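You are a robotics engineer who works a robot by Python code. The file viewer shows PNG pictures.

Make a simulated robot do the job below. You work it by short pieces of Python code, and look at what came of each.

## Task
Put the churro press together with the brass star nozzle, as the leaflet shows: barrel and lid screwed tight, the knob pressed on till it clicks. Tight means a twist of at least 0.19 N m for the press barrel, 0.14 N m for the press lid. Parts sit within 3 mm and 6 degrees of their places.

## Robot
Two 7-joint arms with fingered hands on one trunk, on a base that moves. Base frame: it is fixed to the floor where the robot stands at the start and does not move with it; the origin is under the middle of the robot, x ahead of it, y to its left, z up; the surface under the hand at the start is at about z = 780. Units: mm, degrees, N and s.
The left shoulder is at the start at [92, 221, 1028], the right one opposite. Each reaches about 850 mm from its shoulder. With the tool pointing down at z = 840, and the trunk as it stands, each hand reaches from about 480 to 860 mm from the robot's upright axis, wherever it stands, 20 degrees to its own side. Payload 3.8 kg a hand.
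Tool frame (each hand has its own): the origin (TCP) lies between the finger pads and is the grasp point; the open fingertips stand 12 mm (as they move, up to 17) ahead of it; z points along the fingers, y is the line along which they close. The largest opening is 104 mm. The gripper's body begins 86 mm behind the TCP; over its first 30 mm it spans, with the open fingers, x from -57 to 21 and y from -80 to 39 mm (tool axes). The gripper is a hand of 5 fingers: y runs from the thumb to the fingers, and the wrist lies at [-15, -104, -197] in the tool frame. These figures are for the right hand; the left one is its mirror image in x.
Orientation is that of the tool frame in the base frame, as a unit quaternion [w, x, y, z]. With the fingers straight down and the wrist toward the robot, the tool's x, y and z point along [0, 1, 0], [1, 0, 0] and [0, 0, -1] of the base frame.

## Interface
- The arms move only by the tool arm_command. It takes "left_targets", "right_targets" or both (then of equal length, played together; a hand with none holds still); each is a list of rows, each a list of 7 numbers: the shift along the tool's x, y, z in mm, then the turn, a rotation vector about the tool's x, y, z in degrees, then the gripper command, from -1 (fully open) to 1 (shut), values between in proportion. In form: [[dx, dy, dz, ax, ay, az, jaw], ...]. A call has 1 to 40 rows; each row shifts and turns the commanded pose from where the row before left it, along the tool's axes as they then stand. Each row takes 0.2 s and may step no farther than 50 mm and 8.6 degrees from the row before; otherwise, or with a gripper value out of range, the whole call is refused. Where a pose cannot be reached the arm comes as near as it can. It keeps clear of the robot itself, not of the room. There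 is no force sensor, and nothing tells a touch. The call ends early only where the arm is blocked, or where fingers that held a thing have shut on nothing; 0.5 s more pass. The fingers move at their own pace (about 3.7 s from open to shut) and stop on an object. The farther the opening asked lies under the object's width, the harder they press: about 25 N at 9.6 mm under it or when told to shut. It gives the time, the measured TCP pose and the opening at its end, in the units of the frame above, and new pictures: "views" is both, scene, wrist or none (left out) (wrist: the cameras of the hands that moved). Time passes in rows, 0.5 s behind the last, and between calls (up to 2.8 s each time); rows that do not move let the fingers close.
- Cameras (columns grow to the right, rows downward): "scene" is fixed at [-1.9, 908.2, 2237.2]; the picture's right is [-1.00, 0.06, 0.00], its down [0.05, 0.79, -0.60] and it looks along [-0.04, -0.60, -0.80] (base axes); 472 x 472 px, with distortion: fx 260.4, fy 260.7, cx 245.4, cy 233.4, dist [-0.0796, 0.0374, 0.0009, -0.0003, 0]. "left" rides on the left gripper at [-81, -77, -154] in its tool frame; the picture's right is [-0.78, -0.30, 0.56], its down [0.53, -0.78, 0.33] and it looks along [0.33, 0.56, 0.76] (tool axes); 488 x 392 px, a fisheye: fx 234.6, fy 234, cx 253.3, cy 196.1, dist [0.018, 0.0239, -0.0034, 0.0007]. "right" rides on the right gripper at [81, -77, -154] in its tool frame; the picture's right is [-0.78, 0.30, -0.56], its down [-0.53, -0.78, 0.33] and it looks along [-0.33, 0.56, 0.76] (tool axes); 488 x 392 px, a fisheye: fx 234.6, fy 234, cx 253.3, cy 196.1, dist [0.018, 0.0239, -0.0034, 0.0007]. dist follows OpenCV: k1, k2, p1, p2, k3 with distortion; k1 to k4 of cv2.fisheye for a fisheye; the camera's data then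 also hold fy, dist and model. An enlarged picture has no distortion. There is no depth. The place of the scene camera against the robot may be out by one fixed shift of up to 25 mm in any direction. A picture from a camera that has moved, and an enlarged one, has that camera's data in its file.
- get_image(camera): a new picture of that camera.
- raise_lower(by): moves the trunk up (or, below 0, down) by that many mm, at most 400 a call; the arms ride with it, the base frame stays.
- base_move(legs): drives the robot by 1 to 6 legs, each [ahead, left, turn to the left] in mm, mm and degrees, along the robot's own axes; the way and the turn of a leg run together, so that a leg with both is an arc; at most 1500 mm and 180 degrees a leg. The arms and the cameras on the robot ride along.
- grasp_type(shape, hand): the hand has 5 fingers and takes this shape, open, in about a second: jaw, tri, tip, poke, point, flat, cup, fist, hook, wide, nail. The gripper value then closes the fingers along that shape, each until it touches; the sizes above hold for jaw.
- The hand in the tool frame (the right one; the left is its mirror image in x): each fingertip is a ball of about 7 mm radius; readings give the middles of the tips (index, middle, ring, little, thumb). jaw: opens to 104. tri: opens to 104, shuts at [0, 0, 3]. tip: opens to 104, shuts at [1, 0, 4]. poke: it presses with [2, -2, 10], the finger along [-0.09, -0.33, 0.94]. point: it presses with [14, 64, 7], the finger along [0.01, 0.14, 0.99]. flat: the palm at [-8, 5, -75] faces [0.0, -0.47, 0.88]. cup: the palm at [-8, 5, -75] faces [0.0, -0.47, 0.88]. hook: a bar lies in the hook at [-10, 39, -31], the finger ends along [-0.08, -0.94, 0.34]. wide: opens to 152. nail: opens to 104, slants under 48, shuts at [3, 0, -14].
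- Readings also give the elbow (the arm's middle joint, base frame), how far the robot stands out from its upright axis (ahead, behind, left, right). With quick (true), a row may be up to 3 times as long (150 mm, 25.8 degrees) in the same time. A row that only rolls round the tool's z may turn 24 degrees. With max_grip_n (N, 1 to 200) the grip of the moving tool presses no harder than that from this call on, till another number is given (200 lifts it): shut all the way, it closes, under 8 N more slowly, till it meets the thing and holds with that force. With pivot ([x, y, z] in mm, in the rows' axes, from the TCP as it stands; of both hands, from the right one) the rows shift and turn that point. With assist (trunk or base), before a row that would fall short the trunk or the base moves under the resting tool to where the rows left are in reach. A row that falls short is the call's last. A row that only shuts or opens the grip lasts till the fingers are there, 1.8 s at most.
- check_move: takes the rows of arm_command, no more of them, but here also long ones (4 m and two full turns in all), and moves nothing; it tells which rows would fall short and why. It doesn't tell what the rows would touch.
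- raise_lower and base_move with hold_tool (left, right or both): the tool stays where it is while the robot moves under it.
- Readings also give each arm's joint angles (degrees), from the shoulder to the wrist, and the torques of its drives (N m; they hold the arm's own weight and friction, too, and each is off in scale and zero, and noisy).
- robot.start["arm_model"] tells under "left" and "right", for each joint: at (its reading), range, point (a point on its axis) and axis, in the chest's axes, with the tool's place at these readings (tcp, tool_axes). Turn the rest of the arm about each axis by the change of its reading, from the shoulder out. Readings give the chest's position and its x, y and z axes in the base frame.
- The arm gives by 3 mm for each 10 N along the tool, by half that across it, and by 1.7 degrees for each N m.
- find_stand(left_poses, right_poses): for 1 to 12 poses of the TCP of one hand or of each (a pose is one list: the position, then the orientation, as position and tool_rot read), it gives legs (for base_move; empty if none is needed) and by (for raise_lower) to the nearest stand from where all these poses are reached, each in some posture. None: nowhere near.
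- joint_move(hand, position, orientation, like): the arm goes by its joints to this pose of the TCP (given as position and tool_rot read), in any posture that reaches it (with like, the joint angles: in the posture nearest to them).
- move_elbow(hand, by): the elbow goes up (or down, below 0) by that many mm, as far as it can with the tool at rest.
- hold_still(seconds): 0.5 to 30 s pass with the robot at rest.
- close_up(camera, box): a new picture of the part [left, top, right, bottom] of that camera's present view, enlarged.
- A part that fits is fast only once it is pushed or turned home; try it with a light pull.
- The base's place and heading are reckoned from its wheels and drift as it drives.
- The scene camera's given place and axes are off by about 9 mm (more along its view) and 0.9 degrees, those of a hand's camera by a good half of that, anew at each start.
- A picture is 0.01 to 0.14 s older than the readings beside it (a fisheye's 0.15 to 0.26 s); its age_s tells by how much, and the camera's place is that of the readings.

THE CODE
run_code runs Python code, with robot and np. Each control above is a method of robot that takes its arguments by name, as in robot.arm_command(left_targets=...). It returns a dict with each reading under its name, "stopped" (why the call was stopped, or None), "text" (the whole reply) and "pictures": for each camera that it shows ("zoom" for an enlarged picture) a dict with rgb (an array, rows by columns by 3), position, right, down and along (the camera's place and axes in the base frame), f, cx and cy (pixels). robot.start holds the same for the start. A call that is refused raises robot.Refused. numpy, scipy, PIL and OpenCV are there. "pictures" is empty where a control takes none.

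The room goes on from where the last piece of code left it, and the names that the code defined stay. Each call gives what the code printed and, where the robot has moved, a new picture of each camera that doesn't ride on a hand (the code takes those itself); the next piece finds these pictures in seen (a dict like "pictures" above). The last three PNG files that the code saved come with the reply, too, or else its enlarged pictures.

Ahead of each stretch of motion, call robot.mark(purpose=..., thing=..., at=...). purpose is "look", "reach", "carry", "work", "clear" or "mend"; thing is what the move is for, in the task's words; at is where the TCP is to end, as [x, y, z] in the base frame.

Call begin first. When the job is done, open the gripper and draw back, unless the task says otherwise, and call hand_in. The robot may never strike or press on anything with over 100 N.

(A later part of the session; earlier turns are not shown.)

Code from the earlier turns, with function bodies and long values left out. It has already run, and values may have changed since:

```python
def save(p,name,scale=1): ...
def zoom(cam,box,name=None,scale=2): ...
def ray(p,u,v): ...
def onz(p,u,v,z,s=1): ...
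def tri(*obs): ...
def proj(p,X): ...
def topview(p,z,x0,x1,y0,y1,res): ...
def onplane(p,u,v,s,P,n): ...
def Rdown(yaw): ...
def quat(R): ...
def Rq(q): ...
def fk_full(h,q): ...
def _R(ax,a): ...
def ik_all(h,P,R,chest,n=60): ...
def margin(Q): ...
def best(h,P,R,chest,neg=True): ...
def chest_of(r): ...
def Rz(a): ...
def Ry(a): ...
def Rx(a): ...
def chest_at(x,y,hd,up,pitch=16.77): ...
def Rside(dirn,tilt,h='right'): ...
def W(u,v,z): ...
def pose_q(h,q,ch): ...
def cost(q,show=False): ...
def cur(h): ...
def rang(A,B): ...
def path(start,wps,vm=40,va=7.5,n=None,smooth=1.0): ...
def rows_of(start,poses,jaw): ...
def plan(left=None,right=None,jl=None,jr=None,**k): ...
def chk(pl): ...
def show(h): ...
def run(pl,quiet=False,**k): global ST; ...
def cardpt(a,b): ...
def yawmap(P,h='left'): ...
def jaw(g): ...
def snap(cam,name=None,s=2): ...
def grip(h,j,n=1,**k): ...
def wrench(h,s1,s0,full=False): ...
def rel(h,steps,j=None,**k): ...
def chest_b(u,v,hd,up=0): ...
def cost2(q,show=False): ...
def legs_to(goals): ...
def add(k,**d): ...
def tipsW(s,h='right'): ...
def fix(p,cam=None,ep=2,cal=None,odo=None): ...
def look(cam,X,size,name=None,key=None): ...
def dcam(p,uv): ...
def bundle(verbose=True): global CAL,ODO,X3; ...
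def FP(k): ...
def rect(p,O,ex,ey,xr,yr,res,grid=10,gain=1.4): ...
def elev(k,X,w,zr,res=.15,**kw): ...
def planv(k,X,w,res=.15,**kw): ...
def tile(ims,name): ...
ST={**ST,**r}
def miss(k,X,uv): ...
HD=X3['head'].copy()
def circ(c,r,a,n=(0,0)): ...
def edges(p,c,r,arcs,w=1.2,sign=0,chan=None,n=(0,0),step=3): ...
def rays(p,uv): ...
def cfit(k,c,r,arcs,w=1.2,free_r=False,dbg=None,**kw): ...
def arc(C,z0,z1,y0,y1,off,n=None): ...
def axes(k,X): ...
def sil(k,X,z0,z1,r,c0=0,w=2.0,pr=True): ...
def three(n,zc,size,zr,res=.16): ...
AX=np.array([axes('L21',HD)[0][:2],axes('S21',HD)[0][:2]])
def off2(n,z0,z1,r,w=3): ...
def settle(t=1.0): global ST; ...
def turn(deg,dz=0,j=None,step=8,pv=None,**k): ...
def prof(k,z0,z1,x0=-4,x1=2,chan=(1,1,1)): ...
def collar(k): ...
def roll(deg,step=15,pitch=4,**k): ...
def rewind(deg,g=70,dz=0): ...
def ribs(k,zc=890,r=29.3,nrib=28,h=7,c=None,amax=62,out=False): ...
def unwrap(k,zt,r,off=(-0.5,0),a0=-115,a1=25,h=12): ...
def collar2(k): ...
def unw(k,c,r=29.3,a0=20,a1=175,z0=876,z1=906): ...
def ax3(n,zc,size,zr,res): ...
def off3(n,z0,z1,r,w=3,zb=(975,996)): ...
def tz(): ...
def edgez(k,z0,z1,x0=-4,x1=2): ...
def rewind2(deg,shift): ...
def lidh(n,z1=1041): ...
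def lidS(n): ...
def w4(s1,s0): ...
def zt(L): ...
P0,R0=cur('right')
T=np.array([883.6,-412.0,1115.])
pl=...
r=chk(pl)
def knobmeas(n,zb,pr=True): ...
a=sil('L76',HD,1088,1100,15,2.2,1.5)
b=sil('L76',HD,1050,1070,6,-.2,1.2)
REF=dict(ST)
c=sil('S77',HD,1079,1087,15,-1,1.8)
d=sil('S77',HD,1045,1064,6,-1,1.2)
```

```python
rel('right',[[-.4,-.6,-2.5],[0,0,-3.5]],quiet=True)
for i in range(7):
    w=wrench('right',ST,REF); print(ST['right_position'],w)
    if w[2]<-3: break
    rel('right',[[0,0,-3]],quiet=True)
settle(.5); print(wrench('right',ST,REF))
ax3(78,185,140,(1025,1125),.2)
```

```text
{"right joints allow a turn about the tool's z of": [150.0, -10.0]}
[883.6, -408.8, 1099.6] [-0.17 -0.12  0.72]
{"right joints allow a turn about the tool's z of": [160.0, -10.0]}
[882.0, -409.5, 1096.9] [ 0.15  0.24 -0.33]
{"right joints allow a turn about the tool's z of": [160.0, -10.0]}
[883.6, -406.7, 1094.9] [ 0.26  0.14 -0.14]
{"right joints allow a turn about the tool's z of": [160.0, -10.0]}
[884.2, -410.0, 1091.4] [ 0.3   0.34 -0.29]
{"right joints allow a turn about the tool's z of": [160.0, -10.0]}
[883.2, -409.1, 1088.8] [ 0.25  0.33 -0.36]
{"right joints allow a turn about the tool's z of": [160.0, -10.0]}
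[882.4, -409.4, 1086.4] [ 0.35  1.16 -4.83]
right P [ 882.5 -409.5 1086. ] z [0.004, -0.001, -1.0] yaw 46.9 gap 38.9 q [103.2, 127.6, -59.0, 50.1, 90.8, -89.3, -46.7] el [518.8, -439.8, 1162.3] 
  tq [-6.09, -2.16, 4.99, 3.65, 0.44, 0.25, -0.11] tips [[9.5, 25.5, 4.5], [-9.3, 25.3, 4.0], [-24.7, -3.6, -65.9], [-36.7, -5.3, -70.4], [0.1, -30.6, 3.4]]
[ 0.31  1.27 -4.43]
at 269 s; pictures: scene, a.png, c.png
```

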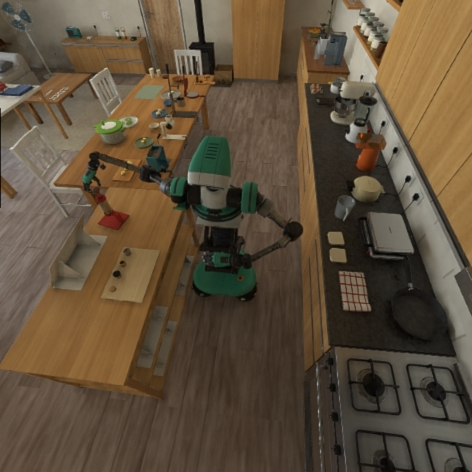

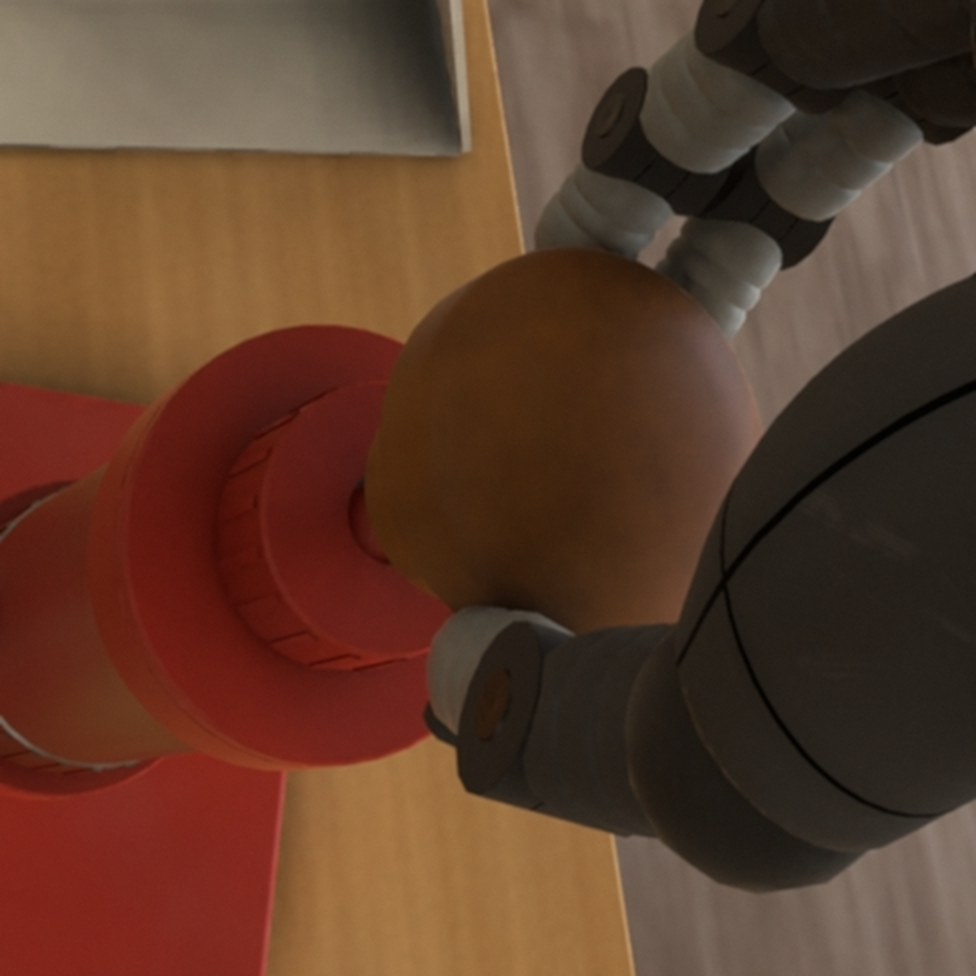

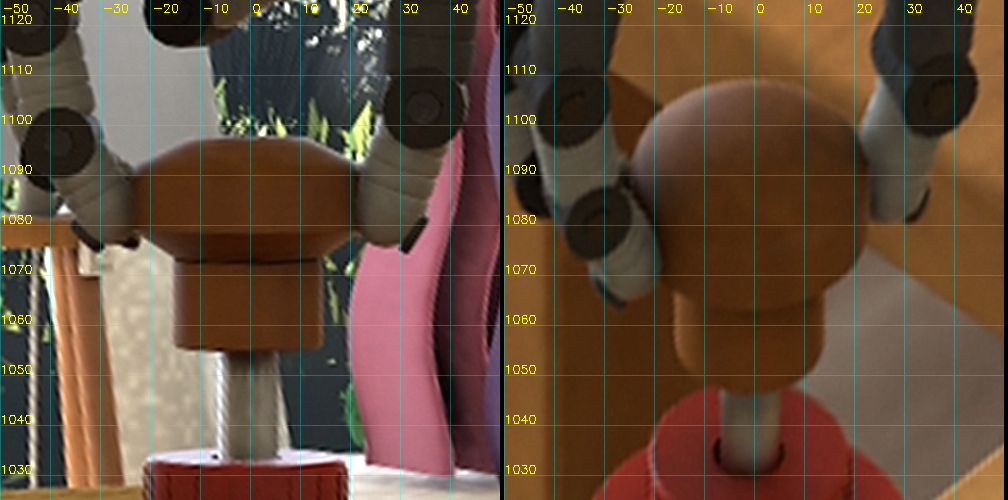

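```python
robot.mark(purpose='work',thing='knob',at=[883,-409.5,1082])
def gapK(n):
    k='L%d'%n; look('left',HD+[0,0,175],100,None,k)
    a=edgez(k,1044,1062,-13,-9); b=edgez(k,1028,1038,-13,-8); c=edgez(k,1092,1102,-10,-7)
    print('   knob bottom %.2f lid %.2f gap %.2f top %.2f'%(a,b,a-b,c-b))
gapK(79)
grip('right',1,max_grip_n=25,quiet=True); print(wrench('right',ST,REF))
for i in range(5):
    rel('right',[[0,0,-2]],quiet=True); w=wrench('right',ST,REF); print(ST['right_position'],w,ST['right_finger_gap']); gapK(80+i)
    if w[2]<-19: break
settle(.5); print(wrench('right',ST,REF))
ax3(85,185,140,(1025,1125),.2)
```

```text
knob bottom 1054.94 lid 1032.18 gap 22.76 top 65.28
{"right joints allow a turn about the tool's z of": [160.0, -10.0]}
[ 1.01  1.42 -5.14]
{"right joints allow a turn about the tool's z of": [160.0, -10.0]}
[882.6, -408.6, 1086.6] [ 0.48  1.25 -5.33] 34.8
   knob bottom 1054.72 lid 1031.98 gap 22.74 top 65.10
{"right joints allow a turn about the tool's z of": [160.0, -20.0]}
[882.0, -408.5, 1086.3] [  0.98   2.49 -12.28] 35.2
   knob bottom 1054.74 lid 1031.96 gap 22.78 top 65.14
{"right joints allow a turn about the tool's z of": [160.0, -20.0]}
[881.4, -408.0, 1086.5] [  0.33   2.41 -14.09] 35.3
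   knob bottom 1054.40 lid 1031.70 gap 22.70 top 65.28
{"right joints allow a turn about the tool's z of": [160.0, -20.0]}
[881.0, -407.5, 1086.1] [ -1.67   3.82 -20.71] 35.4
   knob bottom 1054.52 lid 1031.82 gap 22.70 top 65.06
right P [ 881.1 -407.  1085.8] z [0.008, -0.001, -1.0] yaw 46.9 gap 35.4 q [104.0, 128.0, -59.7, 51.2, 90.6, -88.9, -46.3] el [516.7, -439.3, 1158.3] 
  tq [-5.02, -2.04, 0.06, 1.91, -0.26, -1.2, -0.16] tips [[9.5, 25.5, 4.5], [-10.2, 24.5, 2.0], [-24.8, -5.0, -66.2], [-37.4, -6.2, -71.2], [-0.8, -29.2, 2.7]]
[ -1.71   3.73 -19.63]
at 272 s; pictures: scene, a.png, c.png
```

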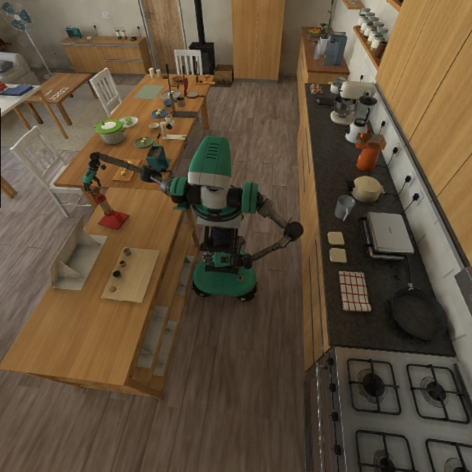

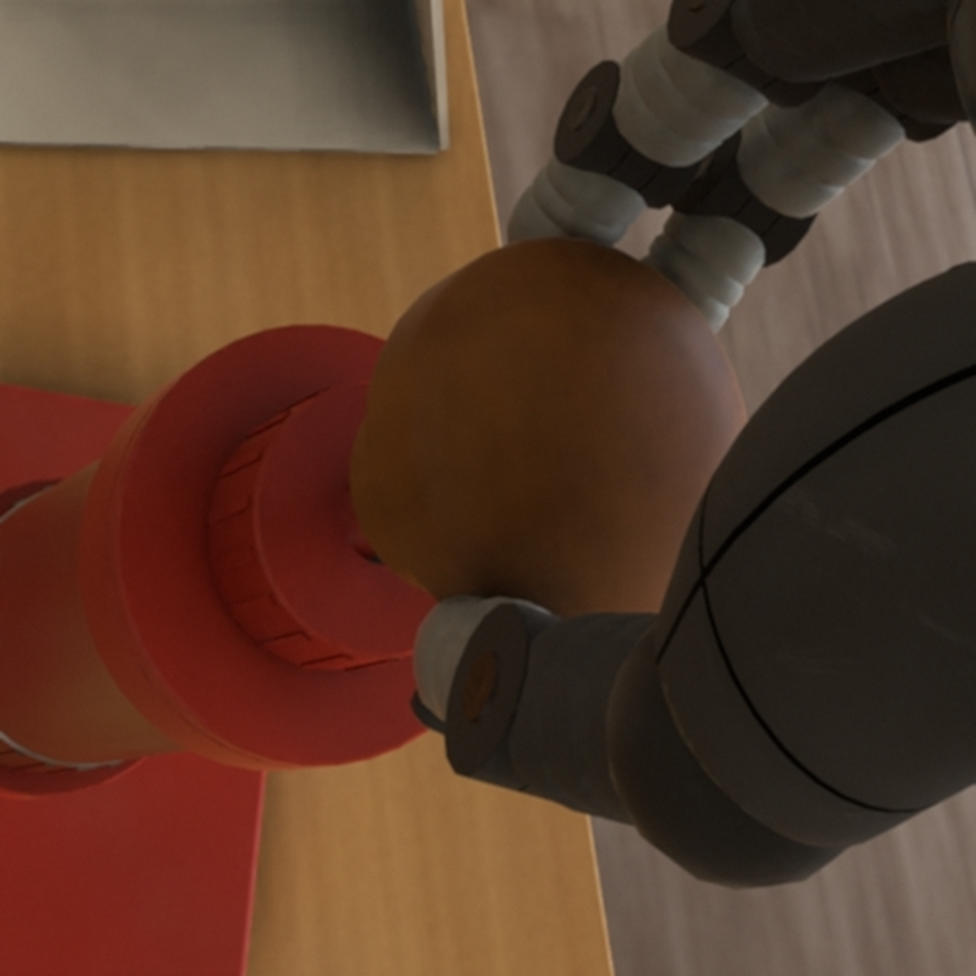

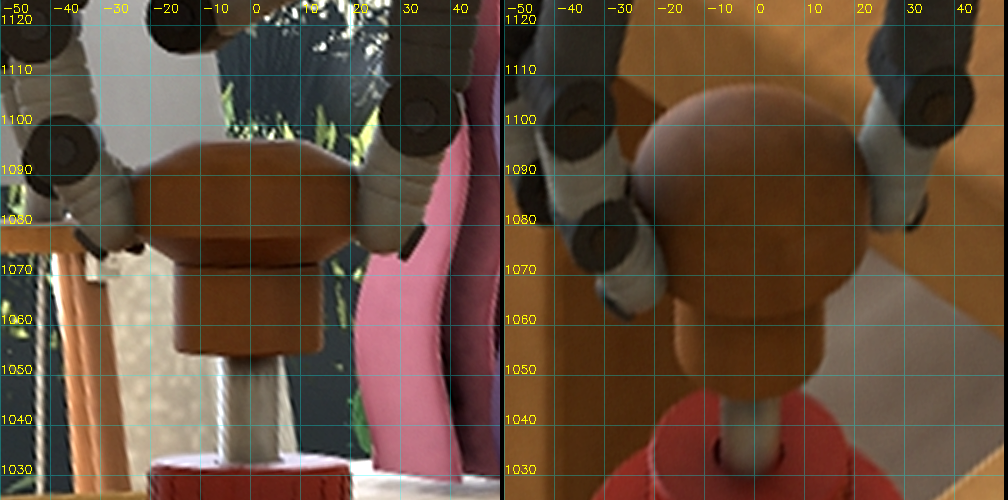

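```python
for i in range(2):
    rel('right',[[.5,-.6,-2]],quiet=True); w=wrench('right',ST,REF); print(ST['right_position'],w,ST['right_finger_gap']); gapK(86+i)
    if ST['right_position'][2]<1083.5: break
settle(.5); print(wrench('right',ST,REF)); gapK(88)
ax3(88,185,140,(1025,1125),.2)
```

```text
{"right joints allow a turn about the tool's z of": [160.0, -20.0]}
[880.8, -406.9, 1085.5] [ -2.03   3.91 -24.02] 35.6
   knob bottom 1055.24 lid 1032.60 gap 22.64 top 65.12
{"right joints allow a turn about the tool's z of": [160.0, -20.0]}
[880.0, -407.4, 1085.0] [ -2.     3.8  -28.25] 35.8
   knob bottom 1055.20 lid 1032.44 gap 22.76 top 65.20
right P [ 879.9 -407.4 1084.9] z [0.013, 0.001, -1.0] yaw 47.1 gap 36.1 q [104.4, 128.1, -60.0, 51.2, 90.7, -88.8, -46.6] el [517.8, -439.1, 1159.0] 
  tq [-4.6, -0.97, -2.5, 0.84, -0.98, -1.89, -0.19] tips [[8.5, 23.5, 3.7], [-10.2, 24.5, 2.0], [-24.8, -5.0, -66.2], [-37.4, -6.2, -71.2], [-0.8, -29.2, 2.7]]
[ -2.59   3.46 -27.33]
   knob bottom 1055.02 lid 1032.30 gap 22.72 top 64.96
at 273 s; pictures: scene, a.png, c.png
```

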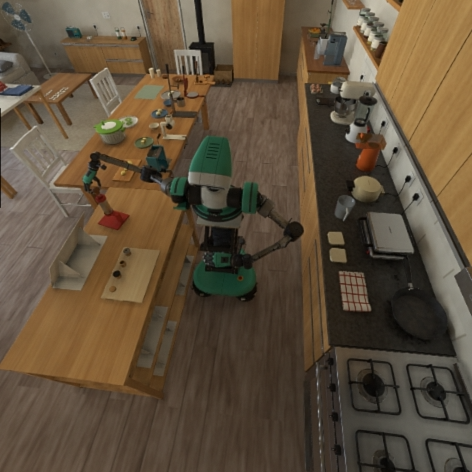

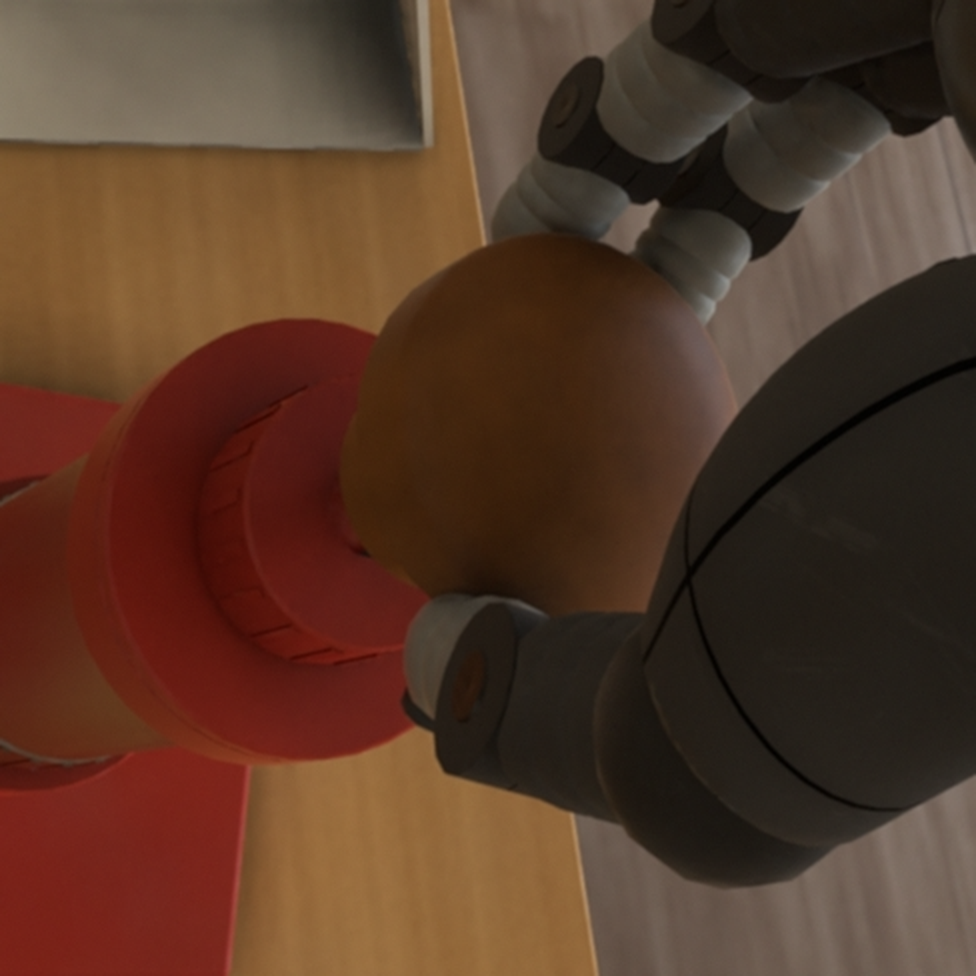

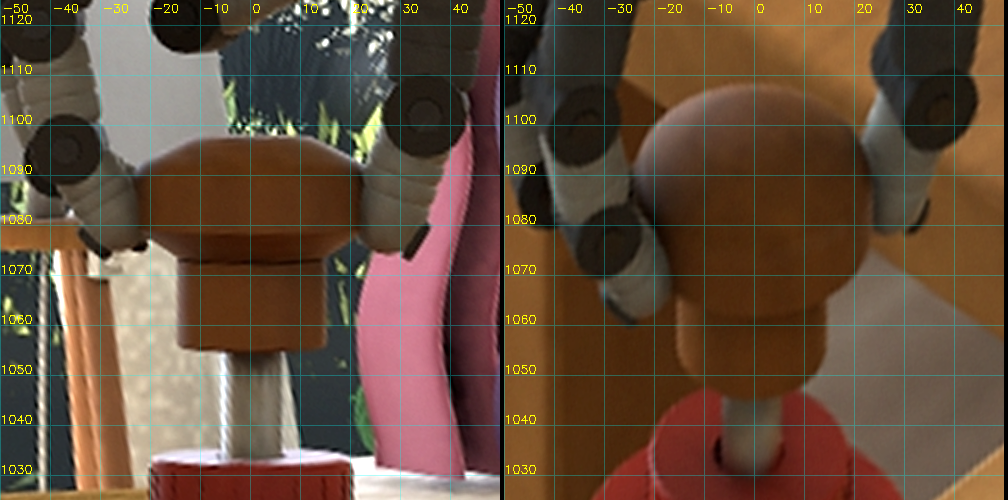

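```python
robot.mark(purpose='work',thing='knob',at=[883,-409.5,1108])
rel('right',[[-.5,.6,6],[-.5,.6,7],[0,0,8],[0,0,8],[0,0,6]],quiet=True); settle(.5); print(wrench('right',ST,REF))
ax3(89,185,140,(1025,1125),.2)
```

```text
{"right joints allow a turn about the tool's z of": [150.0, -10.0]}
right P [ 883.  -409.7 1107.8] z [0.004, -0.001, -1.0] yaw 47.1 gap 35.4 q [99.4, 126.2, -54.5, 47.7, 90.7, -91.2, -46.6] el [524.5, -433.0, 1174.5] 
  tq [-6.05, -0.91, 6.07, 4.03, 0.68, 0.55, -0.11] tips [[10.0, 24.8, 3.9], [-10.2, 24.5, 2.0], [-24.8, -5.0, -66.2], [-37.4, -6.2, -71.2], [0.1, -28.6, 3.2]]
[0.21 0.25 0.16]
at 275 s; pictures: scene, a.png, c.png
```

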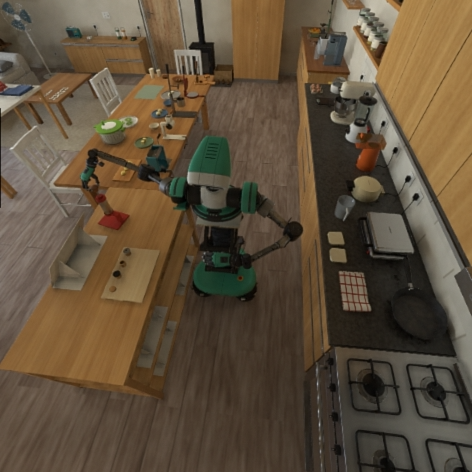

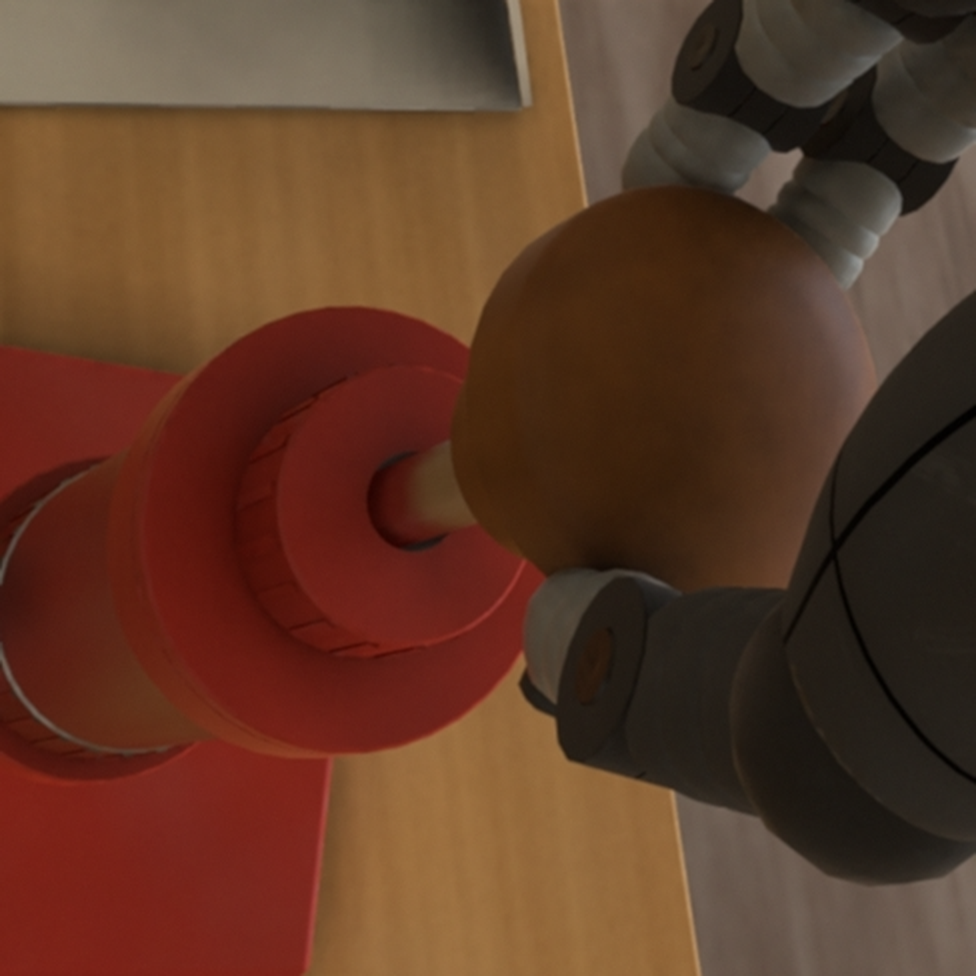

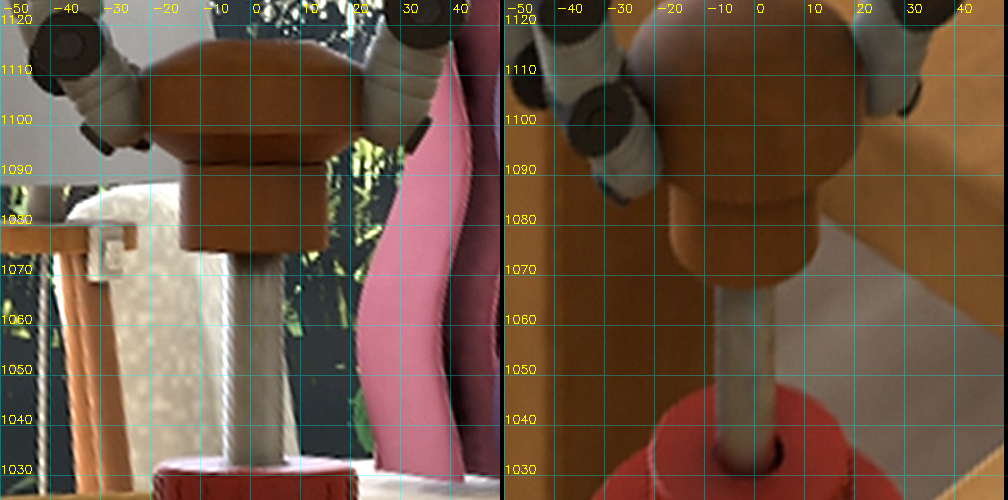

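```python
look('left',HD+[0,0,178],100,None,'L90')
tile([elev('L77',HD,25,(1025,1105),.1),elev('L90',HD,25,(1025,1105),.1)],'c.png')
```

```text
at 275 s; pictures: c.png
```

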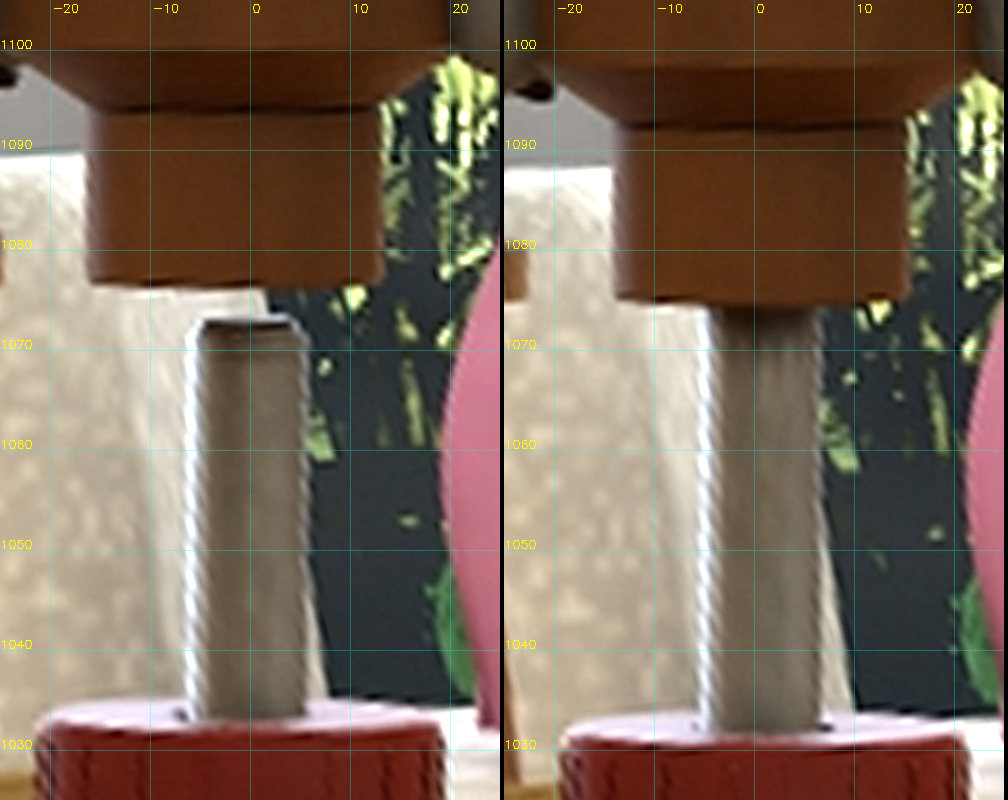

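```python
robot.mark(purpose='work',thing='knob',at=[883,-409.5,1086])
rel('right',[[0,0,-6],[0,-.2,-8],[-.2,-.2,-6],[0,0,-4]],quiet=True); settle(.5); print(wrench('right',ST,REF)); gapK(91)
```

```text
{"right joints allow a turn about the tool's z of": [160.0, -10.0]}
right P [ 883.1 -408.4 1086.4] z [0.004, 0.0, -1.0] yaw 47.1 gap 34.9 q [103.6, 127.4, -58.8, 50.1, 90.2, -89.5, -46.6] el [522.7, -440.2, 1160.2] 
  tq [-6.17, -1.81, 4.86, 3.61, 0.39, 0.39, -0.16] tips [[10.1, 24.1, 3.8], [-10.1, 24.4, 4.4], [-24.8, -5.0, -66.2], [-37.4, -6.2, -71.2], [-2.4, -28.9, 2.8]]
[ 0.97  0.99 -4.52]
   knob bottom 1053.68 lid 1030.76 gap 22.92 top 65.20
at 277 s; pictures: scene, 865_zoom.png
```

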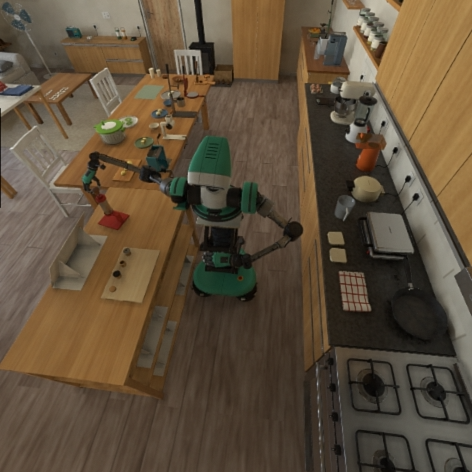

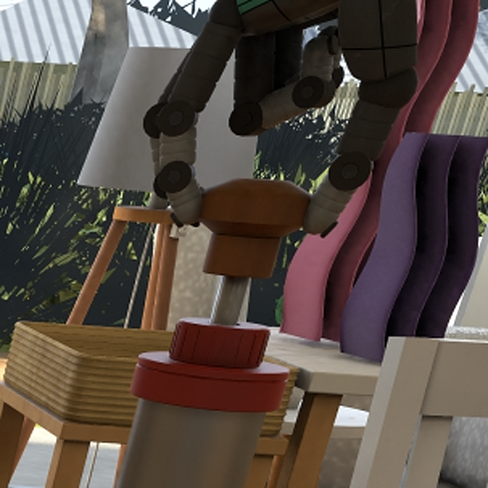

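```python
P0,R0=cur('right')
E=np.array([770,-290,1150.])
robot.mark(purpose='clear',thing='knob',at=[float(x) for x in E])
grip('right',jaw(76),quiet=True); print(ST['right_finger_gap'])
P0,R0=cur('right')
pl=plan(right=[(P0+[0,0,48],Rdown(47),16),(E,Rdown(42))],jr=-1)
r=chk(pl)
if 'every row' in r['text'] and ST['right_finger_gap']>68:
    run(pl,quiet=True); settle(.5)
    gapK(92)
    look('left',HD+[0,0,60],400,'a.png','LF'); look('scene',np.array([800,-200,900.]),900,'b.png','SF')
    look('left',HD+[0,0,60],340,None,'LF2'); look('scene',HD+[0,0,60],340,None,'SF2')
    tile([elev('LF2',HD,90,(780,1120),.35),elev('SF2',HD,90,(780,1120),.35)],'c.png')
```

```text
{"right joints allow a turn about the tool's z of": [160.0, -10.0]}
75.0
{'right_targets': 9} every row is in reach
{"right joints allow a turn about the tool's z of": [190.0, -90.0]}
right P [ 768.6 -289.8 1150.3] z [-0.001, 0.003, -1.0] yaw 41.8 gap 103.9 q [109.4, 140.1, -57.8, 97.9, 90.5, -94.2, -7.5] el [472.3, -477.0, 1133.9] 
  tq [-5.78, -3.4, 7.51, 1.77, 0.17, 0.73, -0.13] tips [[8.8, 59.1, 2.4], [-8.9, 59.4, 4.3], [-25.5, -7.7, -55.8], [-36.0, -9.0, -61.2], [-0.2, -59.9, 1.9]]
   knob bottom 1057.08 lid 1034.26 gap 22.82 top 64.76
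at 281 s; pictures: scene, a.png, b.png, c.png
```

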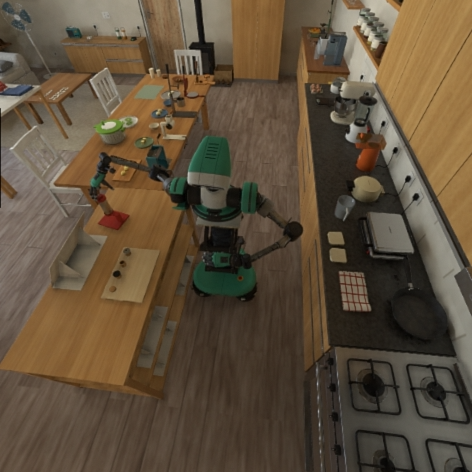

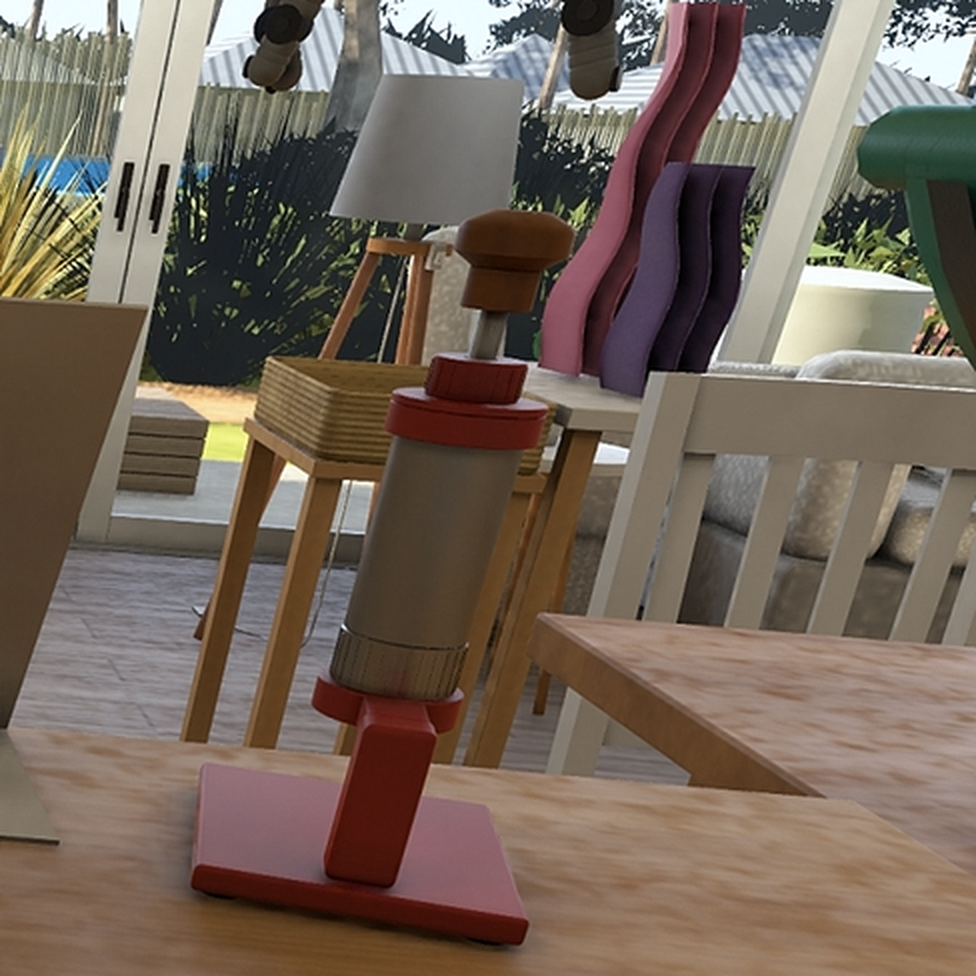

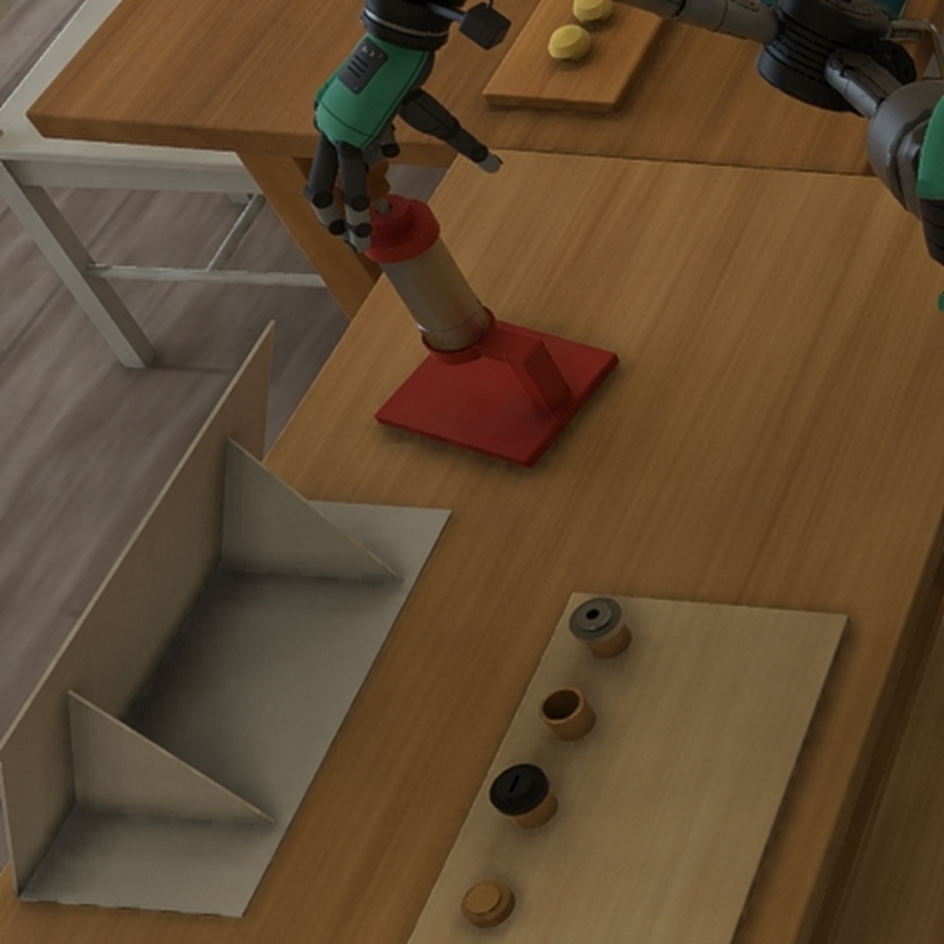

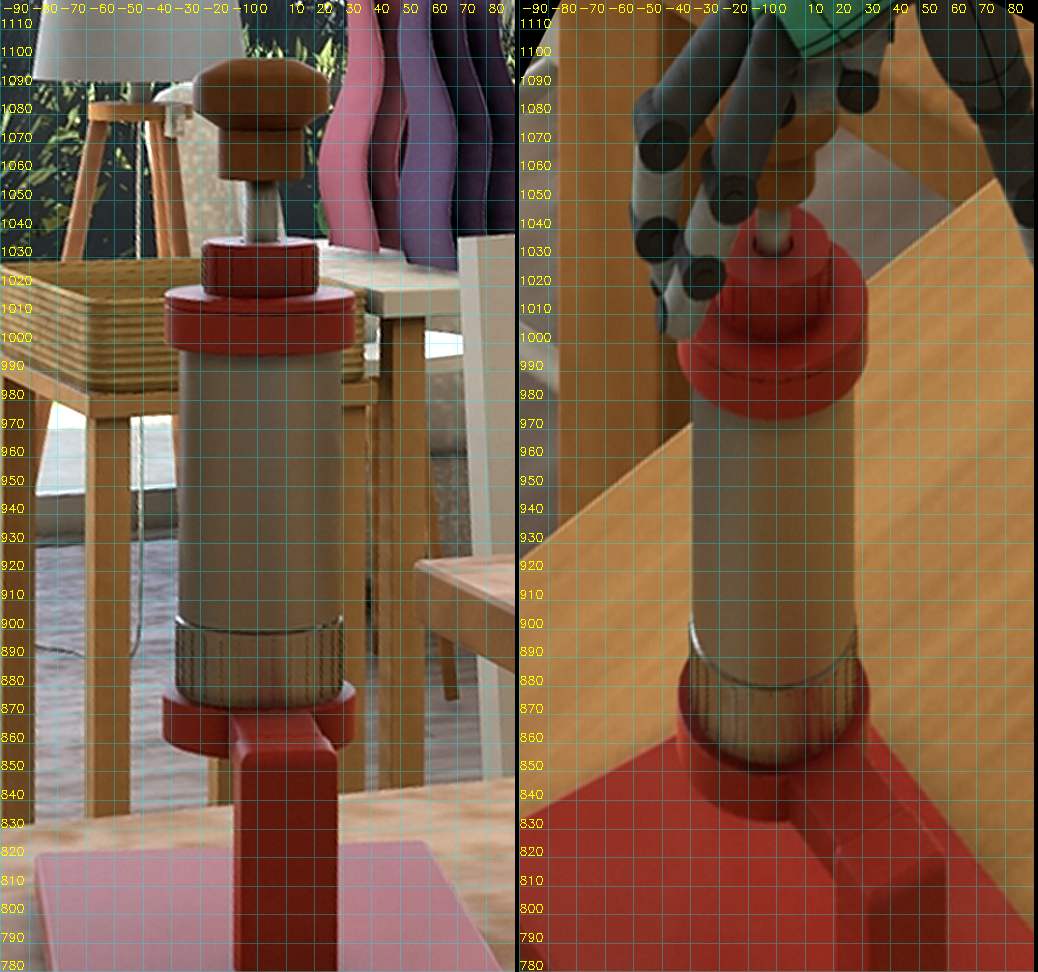

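Request:
hand_in()

```text
Handed in.
```

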